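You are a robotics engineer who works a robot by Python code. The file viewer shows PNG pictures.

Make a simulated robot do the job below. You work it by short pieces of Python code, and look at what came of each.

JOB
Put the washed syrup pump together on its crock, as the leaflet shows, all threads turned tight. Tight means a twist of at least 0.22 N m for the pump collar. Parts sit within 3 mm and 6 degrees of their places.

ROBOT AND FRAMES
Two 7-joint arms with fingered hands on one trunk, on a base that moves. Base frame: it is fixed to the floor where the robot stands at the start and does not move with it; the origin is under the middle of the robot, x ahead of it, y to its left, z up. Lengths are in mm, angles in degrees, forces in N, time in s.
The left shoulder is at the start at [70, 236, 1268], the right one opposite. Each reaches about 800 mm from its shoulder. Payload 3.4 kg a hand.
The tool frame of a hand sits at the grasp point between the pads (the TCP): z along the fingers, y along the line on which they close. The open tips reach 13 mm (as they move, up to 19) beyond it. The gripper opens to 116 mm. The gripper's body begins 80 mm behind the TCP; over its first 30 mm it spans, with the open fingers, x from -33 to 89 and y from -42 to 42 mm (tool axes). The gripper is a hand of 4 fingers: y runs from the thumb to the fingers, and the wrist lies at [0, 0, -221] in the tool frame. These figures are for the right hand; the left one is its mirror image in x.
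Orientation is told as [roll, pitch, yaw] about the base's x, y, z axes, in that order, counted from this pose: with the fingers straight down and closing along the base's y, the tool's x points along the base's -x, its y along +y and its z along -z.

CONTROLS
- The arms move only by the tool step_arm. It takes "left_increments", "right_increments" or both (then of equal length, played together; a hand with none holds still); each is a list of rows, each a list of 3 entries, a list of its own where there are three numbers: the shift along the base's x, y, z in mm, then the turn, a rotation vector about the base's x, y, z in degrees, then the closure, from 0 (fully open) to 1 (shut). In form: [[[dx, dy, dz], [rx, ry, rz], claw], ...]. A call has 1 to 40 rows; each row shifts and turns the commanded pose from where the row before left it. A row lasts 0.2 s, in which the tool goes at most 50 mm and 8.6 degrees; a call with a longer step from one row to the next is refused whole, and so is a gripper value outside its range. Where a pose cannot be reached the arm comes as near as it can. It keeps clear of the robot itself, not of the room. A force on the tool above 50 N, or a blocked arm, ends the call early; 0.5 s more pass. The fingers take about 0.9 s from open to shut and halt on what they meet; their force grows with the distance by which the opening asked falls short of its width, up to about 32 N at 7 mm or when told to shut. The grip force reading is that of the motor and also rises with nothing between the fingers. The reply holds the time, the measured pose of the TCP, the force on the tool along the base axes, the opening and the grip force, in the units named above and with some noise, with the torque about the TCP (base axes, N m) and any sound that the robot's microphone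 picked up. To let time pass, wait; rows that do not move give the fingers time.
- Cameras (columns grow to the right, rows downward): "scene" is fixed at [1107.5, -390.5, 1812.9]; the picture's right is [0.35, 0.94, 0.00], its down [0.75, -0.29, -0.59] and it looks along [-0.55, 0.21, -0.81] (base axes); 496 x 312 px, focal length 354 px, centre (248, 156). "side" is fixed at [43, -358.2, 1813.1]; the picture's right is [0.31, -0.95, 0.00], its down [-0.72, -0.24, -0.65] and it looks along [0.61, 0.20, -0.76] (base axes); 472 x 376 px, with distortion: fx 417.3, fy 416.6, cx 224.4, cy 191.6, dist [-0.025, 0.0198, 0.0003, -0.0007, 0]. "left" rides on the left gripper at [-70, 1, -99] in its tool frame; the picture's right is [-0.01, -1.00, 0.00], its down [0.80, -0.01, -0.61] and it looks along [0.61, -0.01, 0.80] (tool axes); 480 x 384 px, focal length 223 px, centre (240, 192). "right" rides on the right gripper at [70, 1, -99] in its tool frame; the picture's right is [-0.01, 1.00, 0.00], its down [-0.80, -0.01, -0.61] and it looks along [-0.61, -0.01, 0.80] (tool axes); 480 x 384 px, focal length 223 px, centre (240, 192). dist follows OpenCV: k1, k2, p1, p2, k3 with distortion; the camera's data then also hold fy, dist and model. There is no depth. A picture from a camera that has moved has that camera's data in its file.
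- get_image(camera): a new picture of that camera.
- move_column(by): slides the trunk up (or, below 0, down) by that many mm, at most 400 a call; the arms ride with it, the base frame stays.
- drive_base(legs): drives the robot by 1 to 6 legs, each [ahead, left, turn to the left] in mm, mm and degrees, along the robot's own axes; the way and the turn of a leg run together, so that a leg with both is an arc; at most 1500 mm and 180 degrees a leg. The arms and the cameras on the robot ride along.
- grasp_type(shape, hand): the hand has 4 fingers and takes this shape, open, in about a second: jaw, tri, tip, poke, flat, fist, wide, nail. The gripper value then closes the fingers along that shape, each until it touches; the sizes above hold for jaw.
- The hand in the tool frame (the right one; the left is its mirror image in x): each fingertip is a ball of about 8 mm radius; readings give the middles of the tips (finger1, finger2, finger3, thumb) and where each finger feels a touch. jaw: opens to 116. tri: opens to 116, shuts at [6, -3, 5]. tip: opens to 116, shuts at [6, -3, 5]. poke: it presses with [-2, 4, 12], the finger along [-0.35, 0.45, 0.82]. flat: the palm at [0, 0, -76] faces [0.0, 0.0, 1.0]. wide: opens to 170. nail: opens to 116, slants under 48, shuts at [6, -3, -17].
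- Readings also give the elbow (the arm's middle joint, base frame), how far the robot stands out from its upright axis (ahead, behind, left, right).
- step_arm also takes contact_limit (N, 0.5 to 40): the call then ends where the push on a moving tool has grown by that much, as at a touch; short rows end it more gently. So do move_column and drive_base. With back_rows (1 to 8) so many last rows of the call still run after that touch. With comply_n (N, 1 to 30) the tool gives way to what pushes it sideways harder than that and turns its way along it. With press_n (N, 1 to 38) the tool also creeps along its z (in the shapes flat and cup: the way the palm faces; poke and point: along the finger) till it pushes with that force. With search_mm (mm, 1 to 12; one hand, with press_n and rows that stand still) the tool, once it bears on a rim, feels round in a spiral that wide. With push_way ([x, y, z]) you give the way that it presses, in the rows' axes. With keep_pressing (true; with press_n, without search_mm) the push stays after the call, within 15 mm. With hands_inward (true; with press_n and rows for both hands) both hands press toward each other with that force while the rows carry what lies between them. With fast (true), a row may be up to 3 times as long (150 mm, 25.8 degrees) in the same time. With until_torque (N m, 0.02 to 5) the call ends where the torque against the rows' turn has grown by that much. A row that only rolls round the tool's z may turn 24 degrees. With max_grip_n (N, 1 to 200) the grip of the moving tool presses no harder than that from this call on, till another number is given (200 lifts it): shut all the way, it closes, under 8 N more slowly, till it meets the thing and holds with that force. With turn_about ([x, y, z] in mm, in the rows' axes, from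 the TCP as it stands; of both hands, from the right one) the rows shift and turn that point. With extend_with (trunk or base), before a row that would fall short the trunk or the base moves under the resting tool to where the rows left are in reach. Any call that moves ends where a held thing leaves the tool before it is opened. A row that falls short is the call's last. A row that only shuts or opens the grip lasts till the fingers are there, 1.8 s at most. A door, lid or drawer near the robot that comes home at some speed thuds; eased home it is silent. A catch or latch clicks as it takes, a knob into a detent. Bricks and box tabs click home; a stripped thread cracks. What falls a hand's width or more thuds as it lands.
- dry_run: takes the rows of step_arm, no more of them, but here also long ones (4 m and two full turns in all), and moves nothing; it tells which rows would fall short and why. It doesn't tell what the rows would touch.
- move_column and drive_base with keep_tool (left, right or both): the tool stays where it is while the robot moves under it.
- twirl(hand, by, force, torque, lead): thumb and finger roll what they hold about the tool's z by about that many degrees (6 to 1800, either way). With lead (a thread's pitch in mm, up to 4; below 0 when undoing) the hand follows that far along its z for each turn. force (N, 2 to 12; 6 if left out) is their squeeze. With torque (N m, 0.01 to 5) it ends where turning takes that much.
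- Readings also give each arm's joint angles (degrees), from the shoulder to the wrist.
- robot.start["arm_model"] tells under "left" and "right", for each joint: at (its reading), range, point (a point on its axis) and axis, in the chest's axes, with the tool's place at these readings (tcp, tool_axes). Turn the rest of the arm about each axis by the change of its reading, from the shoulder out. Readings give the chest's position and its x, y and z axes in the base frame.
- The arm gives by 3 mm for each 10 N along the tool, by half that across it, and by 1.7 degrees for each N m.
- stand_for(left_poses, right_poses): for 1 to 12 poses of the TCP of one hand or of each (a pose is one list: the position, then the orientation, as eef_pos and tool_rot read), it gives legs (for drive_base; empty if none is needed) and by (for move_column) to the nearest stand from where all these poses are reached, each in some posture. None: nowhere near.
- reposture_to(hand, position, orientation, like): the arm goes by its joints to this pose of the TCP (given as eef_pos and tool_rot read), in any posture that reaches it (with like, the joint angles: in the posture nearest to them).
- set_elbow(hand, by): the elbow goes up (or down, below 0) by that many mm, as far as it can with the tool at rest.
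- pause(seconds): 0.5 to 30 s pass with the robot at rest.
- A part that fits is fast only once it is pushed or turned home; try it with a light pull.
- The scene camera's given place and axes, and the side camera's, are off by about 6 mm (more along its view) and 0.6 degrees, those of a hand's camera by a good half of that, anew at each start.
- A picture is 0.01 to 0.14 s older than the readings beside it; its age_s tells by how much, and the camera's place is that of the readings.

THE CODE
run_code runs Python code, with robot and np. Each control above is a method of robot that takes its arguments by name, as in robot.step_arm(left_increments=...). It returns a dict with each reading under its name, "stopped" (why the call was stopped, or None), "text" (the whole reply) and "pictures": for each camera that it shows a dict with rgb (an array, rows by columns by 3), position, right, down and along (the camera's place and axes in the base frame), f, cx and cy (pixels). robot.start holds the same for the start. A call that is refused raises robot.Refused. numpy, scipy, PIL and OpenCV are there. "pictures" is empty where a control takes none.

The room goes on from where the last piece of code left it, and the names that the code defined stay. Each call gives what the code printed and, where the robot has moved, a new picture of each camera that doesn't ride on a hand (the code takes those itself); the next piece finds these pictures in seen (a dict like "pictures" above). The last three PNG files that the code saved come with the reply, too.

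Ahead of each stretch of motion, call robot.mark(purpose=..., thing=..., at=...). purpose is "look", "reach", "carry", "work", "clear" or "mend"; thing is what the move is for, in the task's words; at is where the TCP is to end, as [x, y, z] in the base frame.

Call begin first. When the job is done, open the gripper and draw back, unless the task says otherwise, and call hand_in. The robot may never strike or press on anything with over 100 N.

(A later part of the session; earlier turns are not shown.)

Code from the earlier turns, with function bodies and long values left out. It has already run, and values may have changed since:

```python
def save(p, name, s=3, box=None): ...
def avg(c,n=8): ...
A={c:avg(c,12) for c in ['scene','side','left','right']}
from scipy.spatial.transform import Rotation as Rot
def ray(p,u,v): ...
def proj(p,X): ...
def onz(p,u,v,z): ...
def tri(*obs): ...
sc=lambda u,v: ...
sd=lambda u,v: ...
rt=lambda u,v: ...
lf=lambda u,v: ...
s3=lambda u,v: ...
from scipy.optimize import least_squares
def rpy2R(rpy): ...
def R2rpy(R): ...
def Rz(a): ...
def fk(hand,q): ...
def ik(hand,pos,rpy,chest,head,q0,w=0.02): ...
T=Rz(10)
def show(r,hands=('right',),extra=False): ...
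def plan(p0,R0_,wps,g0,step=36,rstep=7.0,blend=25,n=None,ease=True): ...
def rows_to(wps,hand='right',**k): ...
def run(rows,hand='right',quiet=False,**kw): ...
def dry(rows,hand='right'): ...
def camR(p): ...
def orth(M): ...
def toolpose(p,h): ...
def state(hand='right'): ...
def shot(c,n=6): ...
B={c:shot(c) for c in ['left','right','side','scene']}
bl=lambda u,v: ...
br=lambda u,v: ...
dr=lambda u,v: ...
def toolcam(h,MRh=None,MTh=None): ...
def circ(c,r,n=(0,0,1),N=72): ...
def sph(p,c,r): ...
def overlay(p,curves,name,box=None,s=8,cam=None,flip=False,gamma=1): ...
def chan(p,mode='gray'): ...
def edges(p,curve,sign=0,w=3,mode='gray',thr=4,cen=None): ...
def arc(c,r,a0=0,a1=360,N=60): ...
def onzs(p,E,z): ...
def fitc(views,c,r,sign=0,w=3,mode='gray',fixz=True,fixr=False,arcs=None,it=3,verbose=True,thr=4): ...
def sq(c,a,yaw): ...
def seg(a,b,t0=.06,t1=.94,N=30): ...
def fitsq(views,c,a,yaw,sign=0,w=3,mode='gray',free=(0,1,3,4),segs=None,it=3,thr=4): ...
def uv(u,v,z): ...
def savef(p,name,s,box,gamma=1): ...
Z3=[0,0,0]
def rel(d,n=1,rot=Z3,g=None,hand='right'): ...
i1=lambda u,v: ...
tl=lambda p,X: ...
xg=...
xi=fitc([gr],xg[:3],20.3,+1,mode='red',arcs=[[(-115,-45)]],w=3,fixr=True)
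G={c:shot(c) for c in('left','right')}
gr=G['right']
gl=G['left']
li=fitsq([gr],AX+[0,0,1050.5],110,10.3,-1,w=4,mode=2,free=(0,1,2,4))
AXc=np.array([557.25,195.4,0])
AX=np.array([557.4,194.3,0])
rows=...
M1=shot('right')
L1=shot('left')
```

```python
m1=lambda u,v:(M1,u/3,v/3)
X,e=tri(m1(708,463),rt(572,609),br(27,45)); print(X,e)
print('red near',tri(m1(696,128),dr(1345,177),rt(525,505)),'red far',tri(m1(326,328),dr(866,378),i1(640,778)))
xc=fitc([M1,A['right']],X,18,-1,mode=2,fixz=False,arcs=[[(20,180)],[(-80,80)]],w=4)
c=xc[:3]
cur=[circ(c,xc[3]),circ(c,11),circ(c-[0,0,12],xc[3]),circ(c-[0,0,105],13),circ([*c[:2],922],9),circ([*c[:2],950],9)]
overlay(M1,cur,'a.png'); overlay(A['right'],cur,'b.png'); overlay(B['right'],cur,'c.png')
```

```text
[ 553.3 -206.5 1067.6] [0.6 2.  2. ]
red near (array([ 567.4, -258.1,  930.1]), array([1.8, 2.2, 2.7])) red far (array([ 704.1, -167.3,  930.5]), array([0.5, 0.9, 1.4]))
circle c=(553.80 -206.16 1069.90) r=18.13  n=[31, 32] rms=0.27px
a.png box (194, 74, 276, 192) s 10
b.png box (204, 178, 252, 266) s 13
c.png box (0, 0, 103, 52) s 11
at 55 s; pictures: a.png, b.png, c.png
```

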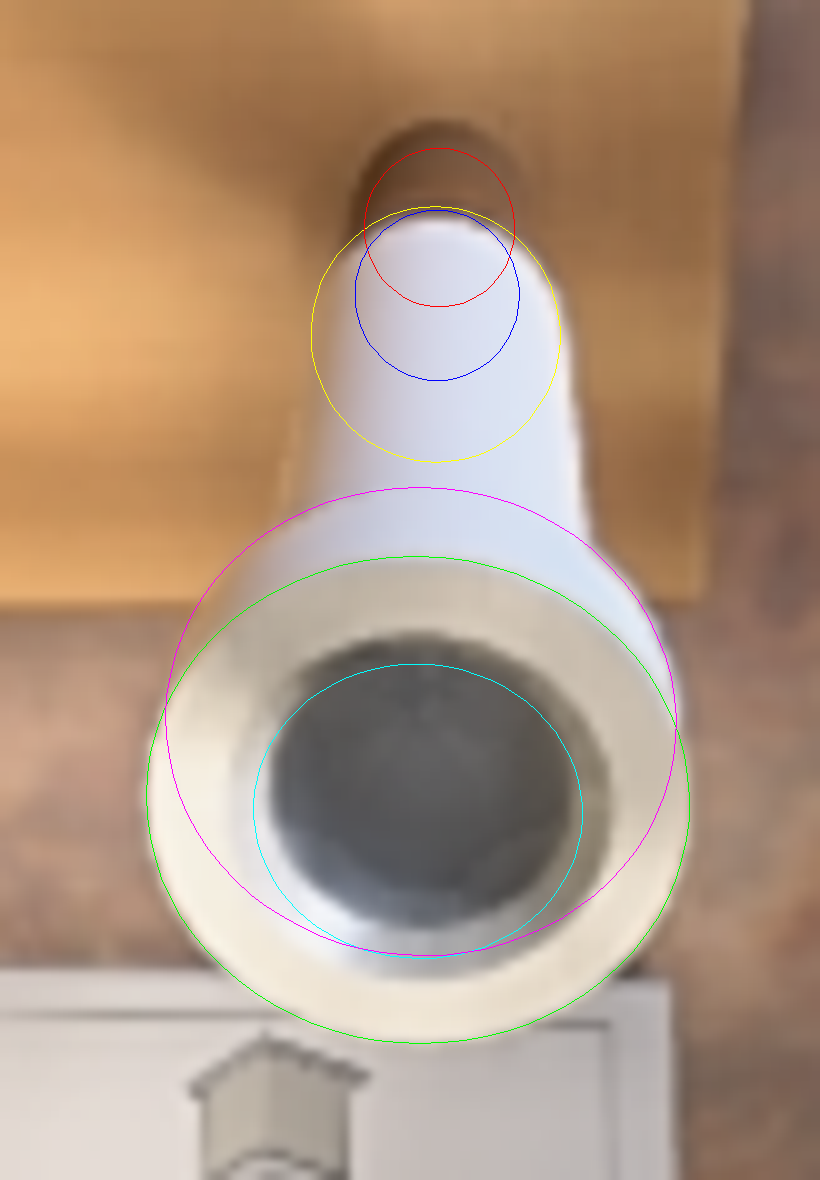

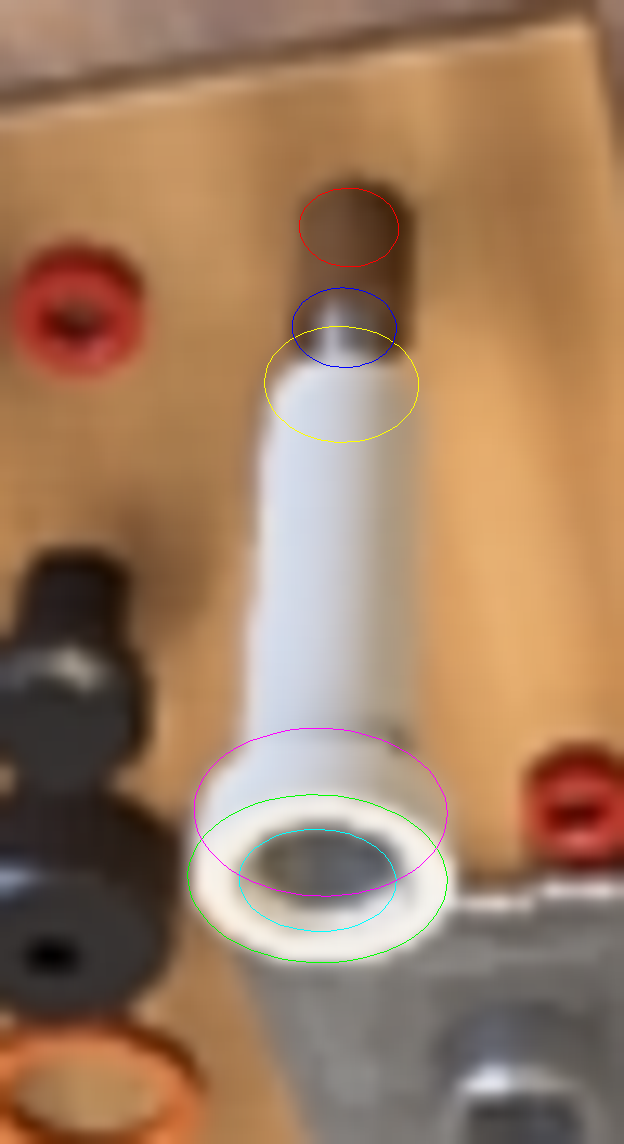

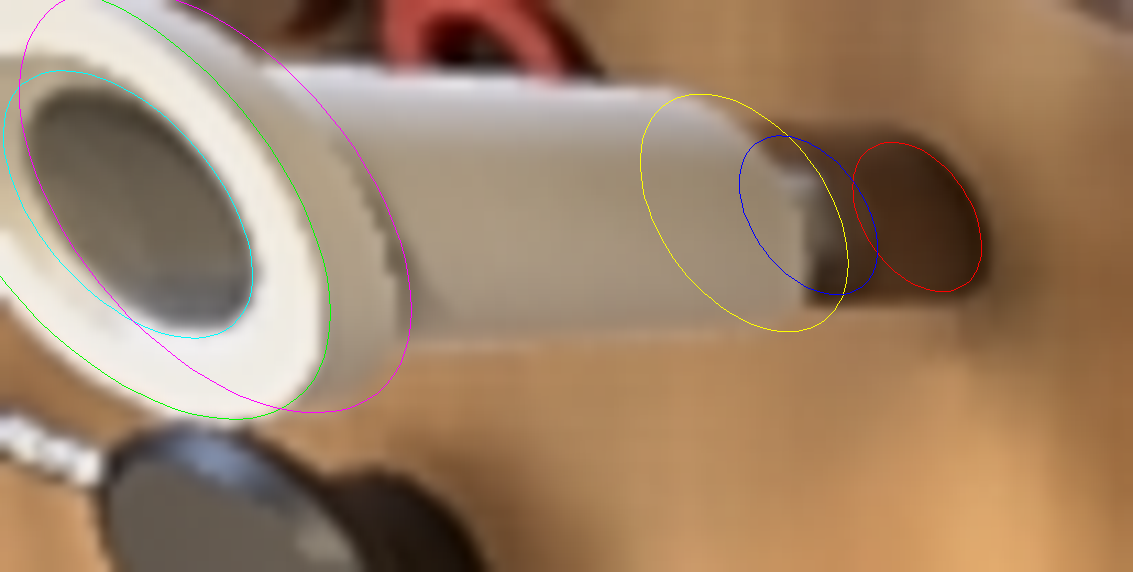

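```python
r=run(rows_to([([554.0,-207.6,1066.5],[0,0,100.3],.6)],step=18)+[[Z3,Z3,1.0]],max_grip_n=12)
M2=shot('right'); print(M2['tcp'],R2rpy(M2['R']))
save(M2,'a.png',8,(170,70,310,230))
xc2=fitc([M2],xc[:3],18.1,-1,mode=2,fixz=False,fixr=True,arcs=[[(60,140),(-10,30),(170,210)]],w=5); print(tl(M2,xc2))
```

```text
t 57.8 stopped: None
  right pos [553.2, -207.7, 1065.8] rot [0.1, 0.0, 100.3] F [-1.2, 0.9, -0.5] M [0.0, -0.03, -0.01] gap 13.9 grip 11.7
    q [83.8, 128.7, -95.3, 138.6, -95.1, 80.5, 34.6] elbow [319.8, -397.2, 1339.8] tips [[18.4, 14.2, 4.2], [-19.2, 12.8, 4.6], [-18.8, -13.3, 4.5], [19.2, -13.0, 4.1]]
  > right_touch: [[14.8, 11.0, 3.6], [-14.6, 9.9, 4.1], [-13.7, -8.7, 3.6], [14.9, -9.0, 4.4]]
  > right joints allow a turn about the tool's z of: [140.0, -200.0]
[ 554.1 -207.1 1065.5] [  0.   -0.  100.1]
circle c=(552.65 -207.53 1072.68) r=18.10  n=[12] rms=0.31px
[ 0.1  1.5 -7.1]
at 58 s; pictures: scene, side, a.png
```

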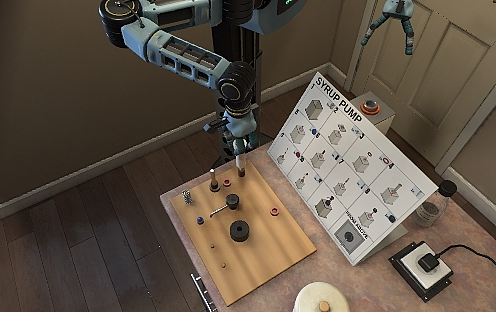

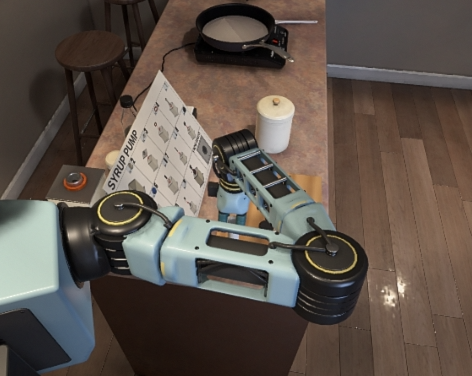

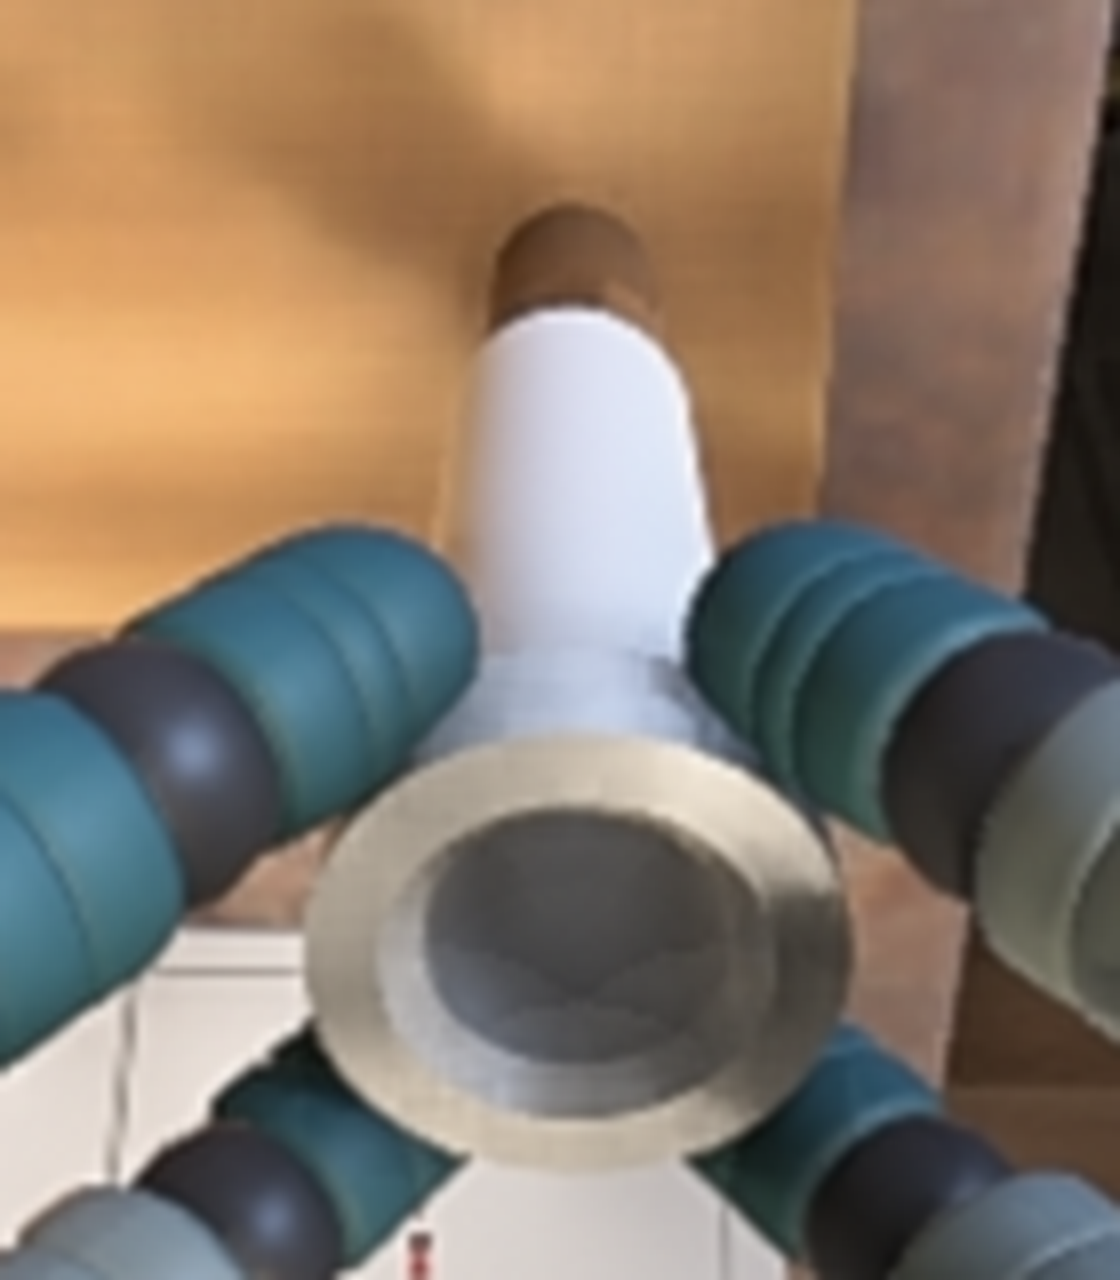

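```python
wps=[([554.1,-207.3,1170],),(uv(530,-215,1290),),(uv(555,-110,1362),),(uv(575,30,1362),),(AX+[0,0,1310],),(AX+[0,0,1232],)]
rows=rows_to(wps,step=34,blend=30); print(len(rows)); dry(rows)
P=M2['tcp']+np.cumsum([q[0] for q in rows],0); print(np.c_[P@T][:,:3].round())
```

```text
22
every row is in reach
right fingertips at the last pose, as now bent (base frame): [[545.0, 173.0, 1228.0], [541.0, 211.0, 1228.0], [566.0, 215.0, 1228.0], [573.0, 178.0, 1228.0]]
[[ 510. -300. 1082.]
 [ 510. -300. 1115.]
 [ 510. -300. 1148.]
 [ 512. -292. 1179.]
 [ 516. -275. 1206.]
 [ 520. -256. 1233.]
 [ 525. -237. 1259.]
 [ 530. -216. 1285.]
 [ 536. -192. 1306.]
 [ 542. -165. 1324.]
 [ 548. -138. 1342.]
 [ 554. -110. 1357.]
 [ 559.  -79. 1362.]
 [ 564.  -46. 1362.]
 [ 569.  -14. 1362.]
 [ 573.   18. 1360.]
 [ 577.   47. 1347.]
 [ 580.   72. 1327.]
 [ 582.   90. 1303.]
 [ 583.   94. 1272.]
 [ 583.   95. 1245.]
 [ 583.   95. 1232.]]
at 58 s; pictures: scene, side
```

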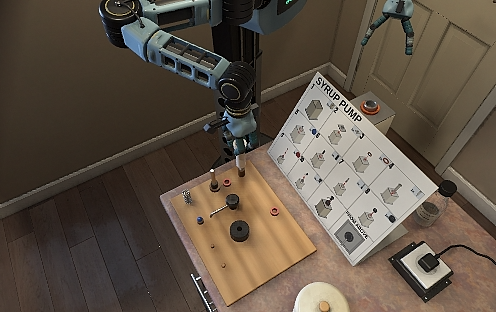

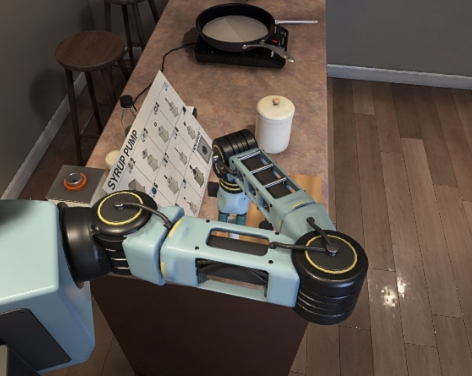

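```python
def slowstart(rows,k=2,fr=(.1,.2,.3,.4)):
    d=np.sum([q[0] for q in rows[:k]],0); a=np.sum([q[1] for q in rows[:k]],0)
    return [[(d*f).tolist(),(a*f).tolist(),rows[0][2]] for f in fr]+rows[k:]
robot.mark(purpose='carry',thing='cylinder',at=[557.4,194.3,1080])
r=run(slowstart(rows))
G={c:shot(c) for c in('left','right')}; gr=G['right']; gl=G['left']; print(gr['tcp'],R2rpy(gr['R']))
save(gr,'a.png',6,(150,30,330,230)); savef(gl,'b.png',6,(170,130,320,330))
li=fitsq([gr],AXc+[0,0,1050.5],110,10.3,-1,w=3,mode=2,free=(0,1,4)); print(tl(gr,li))
```

```text
t 63.9 stopped: None
  right pos [556.9, 196.4, 1230.9] rot [0.4, 0.1, 100.1] F [0.4, 0.0, -0.4] M [-0.01, -0.01, -0.02] gap 10.4 grip 12.7
    q [-56.6, 146.3, 71.5, 99.0, -62.6, 87.3, 84.5] elbow [552.6, -110.6, 1454.6] tips [[19.1, 10.8, 3.5], [-19.0, 6.2, 1.3], [-19.0, -6.6, 2.0], [18.1, -9.3, 3.3]]
  > right_touch: [[14.2, 9.3, -0.2], [-15.8, 4.0, -0.8], [-14.6, -6.1, -4.1], [15.7, -8.0, -0.5]]
  > right joints allow a turn about the tool's z of: [80.0, -260.0]
[ 557.4  195.3 1231.6] [  0.3  -0.  100. ]
square c=(555.63 194.17 1050.50) a=110.00 yaw=10.24 n=114 rms=0.24
[  0.8   1.1 181.1]
at 64 s; pictures: scene, side, a.png, b.png
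```

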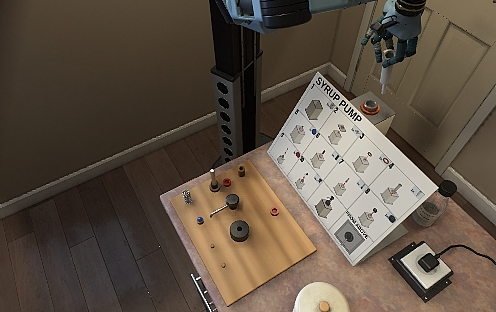

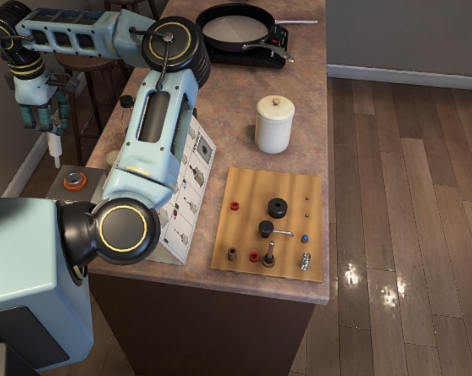

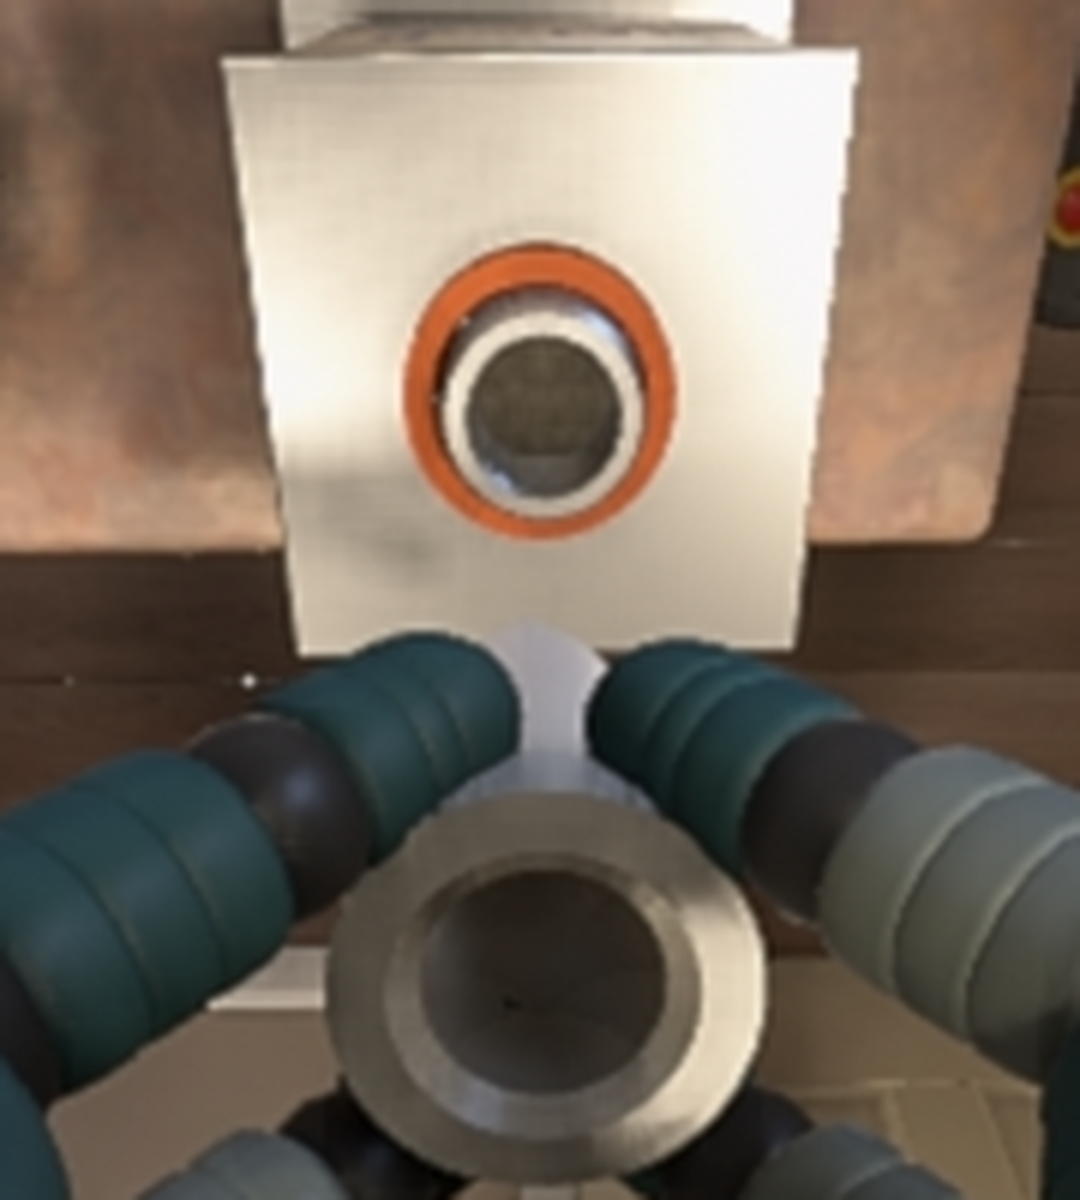

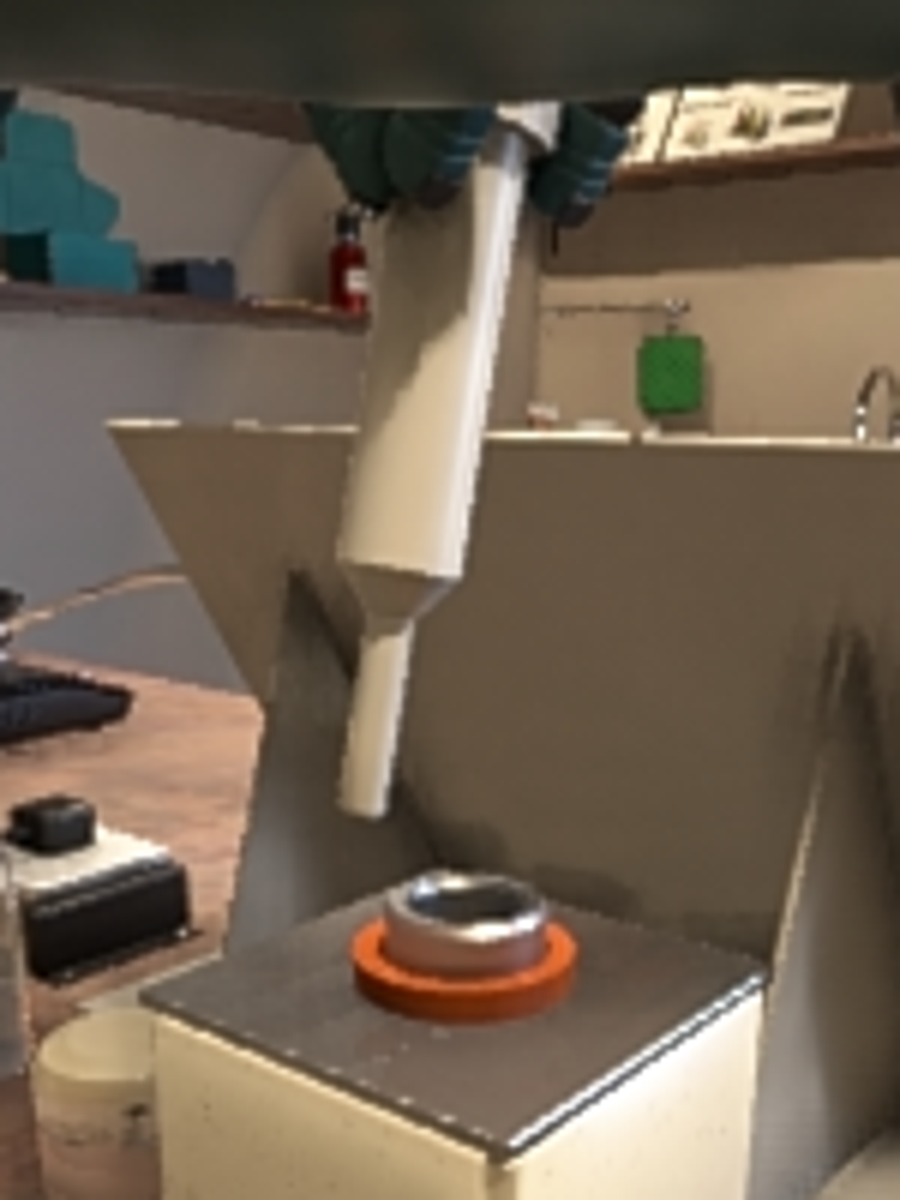

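```python
S={c:shot(c) for c in('scene','side')}
glf=lambda u,v,box=(170,130,320,330),s=6:(gl,box[2]-u/s,box[3]-v/s)
def cylsil(p,a,b,r):
    d=(b-a)/np.linalg.norm(b-a); n=np.cross(d,p['position']-a); n/=np.linalg.norm(n); return [np.array([a+s*r*n,b+s*r*n]) for s in (1,-1)]
# flange top circle with free tilt, in the right camera
pts_out=np.array([(326,985),(546,792),(766,990),(550,1183),(385,845),(712,852),(395,1128),(703,1130)])/6+[150,30]
def model(y):
    c=y[:3]; n=np.array([y[3],y[4],-1.]); n/=np.linalg.norm(n); return c,n
def dist_ray(p,u,v,X):
    o,d=ray(p,u,v); w=X-o; return w-d*(w@d)
def f(y,v=False):
    c,n=model(y); o=[]
    for u,w in pts_out:
        oo,d=ray(gr,u,w); X=oo+d*((c-oo)@n)/(d@n); o.append(np.linalg.norm(X-c)-18.15)
    o+=list(dist_ray(*glf(365,812),c+n*y[5])*.5); o.append((y[5]-146)*.2)
    for (u,w,s) in [(340,560,1),(463,577,-1),(362,420,1),(489,420,-1),(387,220,1),(521,220,-1)]:
        oo,d=ray(*glf(u,w)); m=np.cross(d,n); m/=np.linalg.norm(m); o.append((abs((c-oo)@m)-13)*.5)
    return np.array(o)
s=least_squares(f,np.r_[gr['tcp']+[0,0,10],0,.15,146]); print(s.x.round(2).tolist(),s.fun)
cF,nF=model(s.x); print('flange tool',tl(gr,cF),'axis uv',(T.T@nF).round(3).tolist(),'tip',cF+nF*s.x[5])
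cur=lambda p:[circ(cF,18.15,nF),circ(cF+nF*92,13,nF),circ(cF+nF*s.x[5],5,nF)]+cylsil(p,cF+nF*12,cF+nF*92,13)+[circ(AXc+[0,0,1070],19)]
overlay(gr,cur(gr),'a.png'); overlay(gl,cur(gl),'b.png',flip=True); overlay(S['side'],cur(S['side']),'c.png')
```

```text
[556.86, 194.8, 1243.22, -0.04, 0.26, 146.6] [ 0.2 -0.4  0.2 -0.3  0.4  0.2 -0.2  0.4  0.1  0.1  0.1  0.1 -0.1 -0.3 -0.2 -0.2  0.4 -0.3]
flange tool [  0.4   0.7 -11.6] axis uv [0.003, 0.252, -0.968] tip [ 550.8  231.3 1101.4]
a.png box (190, 67, 291, 241) s 6
b.png box (210, 160, 277, 338) s 6
c.png box (25, 105, 94, 201) s 12
at 64 s; pictures: a.png, b.png, c.png
```

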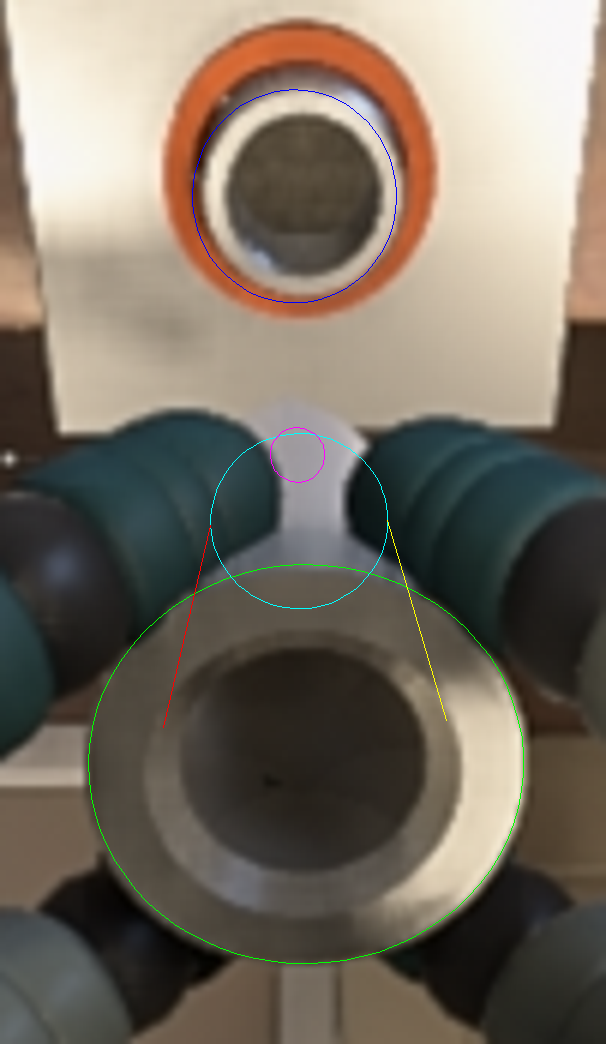

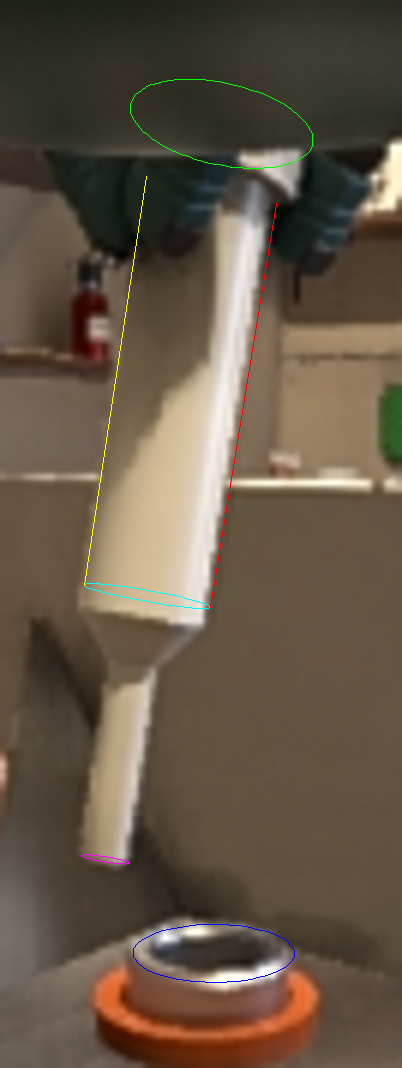

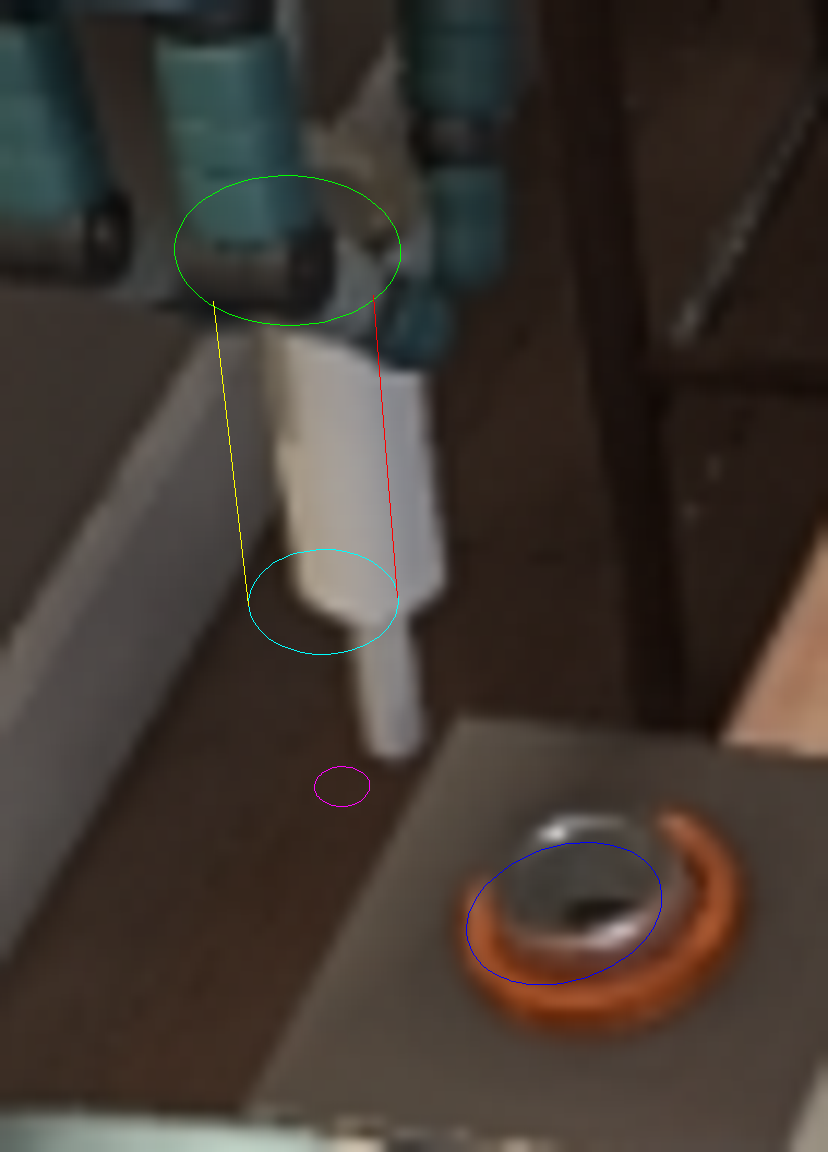

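```python
off=cF-gr['tcp']
rows=[[(np.array([-.6,-.5,-14])*f).tolist(),(uv(-13,0,0)*f).tolist(),1.0] for f in (.15,.25,.25,.22,.13)]
r=run(rows,turn_about=off.tolist())
G={c:shot(c) for c in('left','right')}; gr=G['right']; gl=G['left']; print(gr['tcp'],R2rpy(gr['R']))
save(gr,'a.png',6,(150,70,330,270)); savef(gl,'b.png',6,(170,130,320,330))
S={c:shot(c) for c in('scene','side')}; save(S['side'],'c.png',10,(35,115,115,215))
```

```text
t 65.0 stopped: None
  right pos [557.0, 190.8, 1228.1] rot [0.2, 3.7, 100.2] F [0.6, -0.4, -0.7] M [-0.06, 0.0, 0.01] gap 10.3 grip 12.1
    q [-65.7, 146.6, 81.9, 97.6, -69.4, 96.5, 87.7] elbow [567.7, -103.4, 1424.4] tips [[19.1, 10.8, 3.5], [-19.0, 6.2, 1.3], [-19.0, -6.6, 2.0], [18.1, -9.3, 3.3]]
  > right_touch: [[13.8, 10.3, 0.3], [-14.8, 4.8, -0.8], [-14.8, -6.0, -2.6], [16.5, -8.1, 0.5]]
  > right hand out of reach, approached as far as the arm can: row 3 (row 3: joint 1, 2 at its end (1 is at the shoulder); short by 3.0 mm and 3.0 degrees)
  > right joints allow a turn about the tool's z of: [80.0, -260.0]
[ 557.8  190.8 1226.9] [  0.2   3.7 100. ]
at 65 s; pictures: scene, side, a.png, b.png, c.png
```

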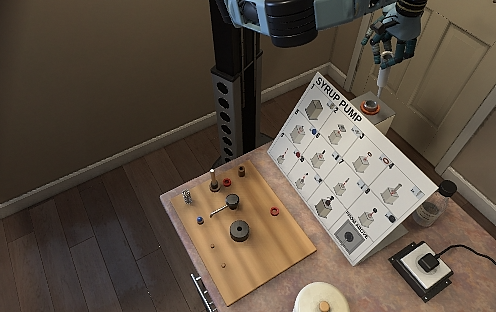

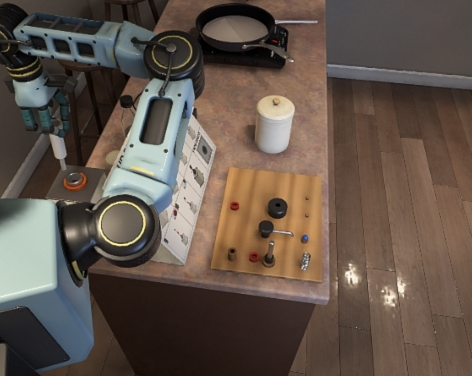

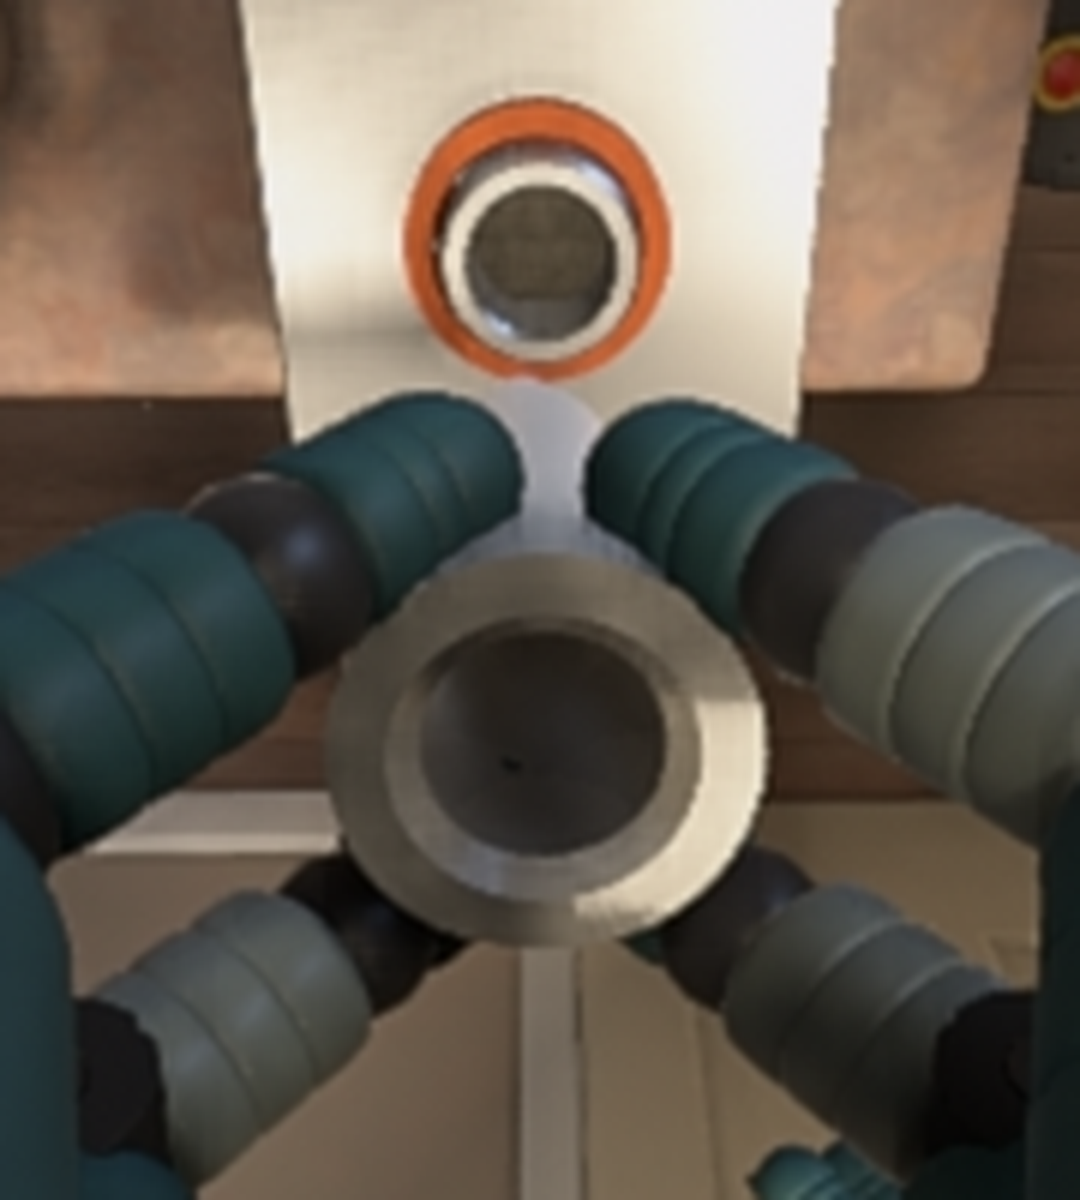

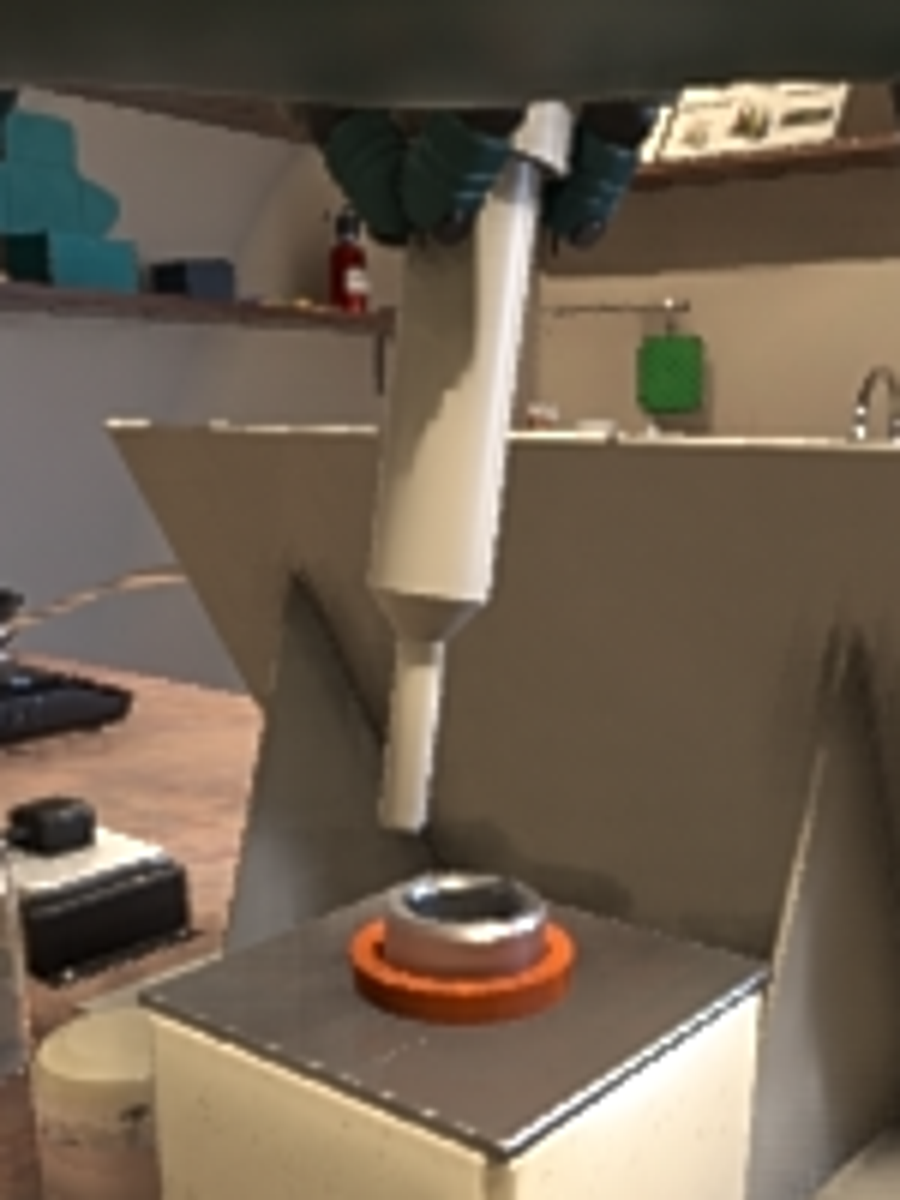

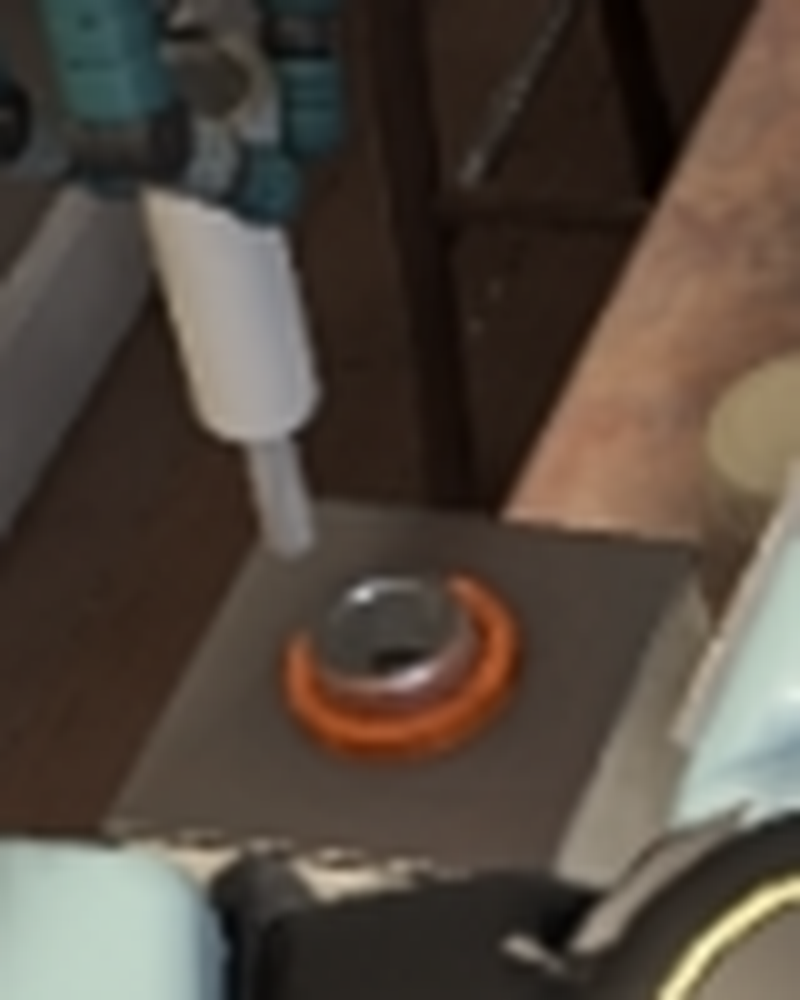

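```python
qB=np.array([-60,140,75,100,-68,92,86.]); qA=np.array([90,45,-95,104,-88,87,90.]); qP=np.array([40,110,-80,100,-80,50,20.])
ch0=np.array(r['chest position']); print(ch0,r['robot x, y, heading'])
Rtilt=Rot.from_rotvec(uv(-13,0,0),degrees=True).as_matrix()@rpy2R([0,0,100.2]); rt_=R2rpy(Rtilt)
for dv,dh,dz in [(100,0,0),(130,0,0),(100,8,0),(60,12,0),(130,0,-40)]:
    ch=ch0+uv(0,dv,dz); hd=34.5+dh; print('dv',dv,'dh',dh,'dz',dz)
    for k,p,o,q in [('tiltHi',[557,191,1225],rt_,qB),('tiltLo',[557,191,1085],rt_,qB),('lo',[557,194,1085],[0,0,100],qB),('loA',[557,194,1085],[0,0,100],qA),('collar',[728,-276,940],[0,0,100],qP),('ball',[660,-365,940],[0,0,100],qP),('spring',[588,-377,965],[0,0,100],qP),('piston',[571,-296,1005],[0,0,100],qP),('ring',[567,-258,936],[0,0,100],qP)]:
        q,e,m,el=ik('right',p,o,ch,hd,q); print('   %7s'%k,q.round(),'err %.1f margin %.0f'%(e,m),el.round())
```

```text
[ 121.7   34.  1328. ] [117.5, 31.4, 34.5]
dv 100 dh 0 dz 0
    tiltHi [-41. 141.  53. 109. -59.  91.  78.] err 0.0 margin 6 [ 514.  -59. 1488.]
    tiltLo [-57. 142.  46. 113. -73.  74.  85.] err 0.0 margin 5 [ 545.  -32. 1438.]
        lo [-50. 135.  39. 119. -73.  61.  81.] err 0.0 margin 12 [ 536.  -77. 1444.]
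       loA [ 93.  59. -98. 119. -91.  85.  85.] err 0.0 margin 25 [ 554. -110. 1334.]
    collar [ 12.  90. -51.  59. -68.  58. -13.] err 0.0 margin 57 [ 466. -236. 1312.]
      ball [  3. 100. -69.  60. -34.  47. -37.] err 0.0 margin 47 [ 455. -244. 1352.]
    spring [  2. 114. -83.  79. -14.  36. -52.] err 0.0 margin 33 [ 441. -238. 1415.]
    piston [ 22. 127. -85. 104. -49.  36. -18.] err 0.0 margin 20 [ 384. -246. 1462.]
      ring [  8. 117. -78. 105. -54.  23.  -8.] err 0.0 margin 30 [ 430. -239. 1429.]
dv 130 dh 0 dz 0
    tiltHi [-36. 136.  47. 113. -59.  90.  76.] err 0.0 margin 11 [ 501.  -57. 1490.]
    tiltLo [-52. 138.  41. 117. -74.  73.  83.] err 0.0 margin 9 [ 535.  -29. 1443.]
        lo [-45. 130.  34. 122. -74.  61.  79.] err 0.0 margin 17 [ 523.  -75. 1445.]
       loA [ 91.  65. -95. 122. -92.  86.  82.] err 0.0 margin 22 [ 537. -109. 1328.]
    collar [ 18.  87. -54.  49. -67.  62. -20.] err 0.0 margin 47 [ 465. -202. 1296.]
      ball [  2.  95. -67.  47. -32.  53. -43.] err 0.0 margin 45 [ 453. -214. 1326.]
    spring [ -1. 110. -84.  69.  -7.  41. -58.] err 0.0 margin 37 [ 442. -211. 1396.]
    piston [ 17. 125. -85.  97. -38.  36. -30.] err 0.0 margin 22 [ 393. -212. 1459.]
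      ring [  6. 116. -79.  98. -41.  24. -22.] err 0.0 margin 31 [ 429. -209. 1425.]
dv 100 dh 8 dz 0
    tiltHi [-29. 132.  40. 117. -58.  90.  80.] err 0.0 margin 15 [ 526.  -60. 1490.]
    tiltLo [-47. 133.  35. 121. -74.  73.  88.] err 0.0 margin 14 [ 559.  -27. 1447.]
        lo [-37. 124.  26. 127. -77.  62.  84.] err 0.0 margin 17 [ 549.  -79. 1442.]
       loA [ 86.  73. -90. 127. -93.  88.  86.] err 0.0 margin 17 [ 563. -110. 1321.]
    collar [  4. 100. -68.  60. -36.  47. -27.] err 0.0 margin 47 [ 505. -191. 1351.]
      ball [ -7. 102. -85.  57.   2.  45. -58.] err 0.0 margin 45 [ 502. -193. 1357.]
    spring [-10. 112. -95.  76.  24.  39. -78.] err 0.0 margin 35 [ 499. -183. 1404.]
    piston [ -3. 130. -91. 102.   8.  28. -66.] err 0.0 margin 17 [ 473. -159. 1481.]
      ring [ -2. 120. -87. 103.  -1.  17. -55.] err 0.0 margin 27 [ 487. -177. 1440.]
dv 60 dh 12 dz 0
    tiltHi [-31. 133.  42. 115. -57.  91.  84.] err 0.0 margin 14 [ 547.  -61. 1490.]
    tiltLo [-48. 134.  36. 119. -73.  73.  92.] err 0.0 margin 13 [ 577.  -26. 1446.]
        lo [-39. 125.  28. 126. -76.  62.  89.] err 0.0 margin 18 [ 571.  -78. 1444.]
       loA [ 87.  71. -92. 126. -93.  87.  91.] err 0.0 margin 18 [ 588. -109. 1323.]
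    collar [  3. 106. -75.  71. -28.  40. -26.] err 0.0 margin 41 [ 528. -203. 1379.]
      ball [ -8. 107. -90.  70.  13.  38. -63.] err 0.0 margin 40 [ 529. -200. 1382.]
    spring [-12. 115. -99.  85.  35.  36. -87.] err 0.0 margin 32 [ 527. -188. 1418.]
    piston [ -7. 132. -94. 109.  24.  25. -77.] err 0.0 margin 15 [ 502. -159. 1490.]
      ring [ -3. 122. -90. 110.  14.  12. -67.] err 0.0 margin 25 [ 512. -186. 1448.]
dv 130 dh 0 dz -40
    tiltHi [-32. 137.  49. 109. -55.  95.  73.] err 0.0 margin 10 [ 491.  -59. 1461.]
    tiltLo [-47. 137.  43. 117. -70.  78.  81.] err 0.0 margin 10 [ 526.  -40. 1418.]
        lo [-39. 128.  35. 123. -69.  67.  76.] err 0.0 margin 19 [ 513.  -87. 1416.]
       loA [ 99.  65. -97. 122. -86.  89.  81.] err 0.0 margin 22 [ 536. -110. 1308.]
    collar [  9.  94. -47.  55. -63.  63. -19.] err 0.0 margin 52 [ 459. -209. 1289.]
      ball [  4. 102. -70.  54. -30.  54. -42.] err 0.0 margin 45 [ 448. -215. 1321.]
    spring [  3. 117. -86.  73. -11.  44. -56.] err 0.0 margin 30 [ 430. -208. 1385.]
    piston [ 31. 131. -86.  99. -50.  46. -23.] err 0.0 margin 16 [ 351. -224. 1425.]
      ring [ 15. 123. -82. 103. -47.  30. -19.] err 0.0 margin 24 [ 403. -212. 1410.]
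at 65 s; pictures: none, as the robot has not moved
```

```python
robot.mark(purpose='mend',thing='cylinder',at=[557.8,190.8,1226.9])
r=robot.drive_base(legs=[[51,119,0]],keep_tool='both'); show(r,('left','right'),True); print(r['robot x, y, heading'])
G={c:shot(c) for c in('left','right')}; gr=G['right']; gl=G['left']; print(gr['tcp'],R2rpy(gr['R']),gl['tcp'],R2rpy(gl['R']))
Ftool=np.array([1.6,0.7,-11.6])
def pose_for(flange,R): return np.array(flange)-R@Ftool
rows=rows_to([(pose_for(AX+[0,0,1229],Rtilt),Rtilt)],rstep=3,step=10)
dry(rows+rel([0,0,-130],5))
save(gr,'a.png',6,(150,70,330,270)); savef(gl,'b.png',6,(170,130,320,330))
```

```text
t 68.4 stopped: None
  left pos [419.7, 312.7, 1142.6] rot [0.0, 34.9, 138.1] F [0.7, -0.1, 0.2] M [-0.02, -0.02, -0.02] gap 115.9 grip 0.0
    q [100.5, 34.5, -100.1, 128.1, -97.9, 48.2, 111.3] elbow [136.5, 635.2, 1368.7] tips [[-18.6, 66.8, 5.7], [19.3, 66.3, 5.2], [18.9, -66.4, 4.6], [-18.8, -65.3, 4.7]]
  right pos [558.2, 189.9, 1226.5] rot [0.3, 3.7, 100.1] F [-1.3, 0.9, 0.8] M [-0.03, 0.0, 0.0] gap 9.6 grip 11.7
    q [-61.4, 120.2, 80.2, 116.0, -71.1, 100.9, 80.5] elbow [530.6, -97.0, 1401.1] tips [[19.1, 10.8, 3.5], [-19.0, 6.2, 1.3], [-19.0, -6.6, 2.0], [18.1, -9.3, 3.3]]
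  > right_touch: [[13.9, 9.9, -0.8], [-15.5, 5.1, -1.5], [-15.2, -5.7, -2.2], [16.2, -8.0, -1.4]]
[91.7, 160.7, 34.7]
[ 558.5  189.2 1226.8] [  0.2   3.7 100.2] [ 420.2  314.2 1142.7] [ -0.1  34.9 137.9]
every row is in reach
right fingertips at the last pose, as now bent (base frame): [[550.0, 174.0, 1090.0], [548.0, 211.0, 1082.0], [560.0, 214.0, 1082.0], [569.0, 177.0, 1090.0]]
at 68 s; pictures: scene, side, a.png, b.png
```

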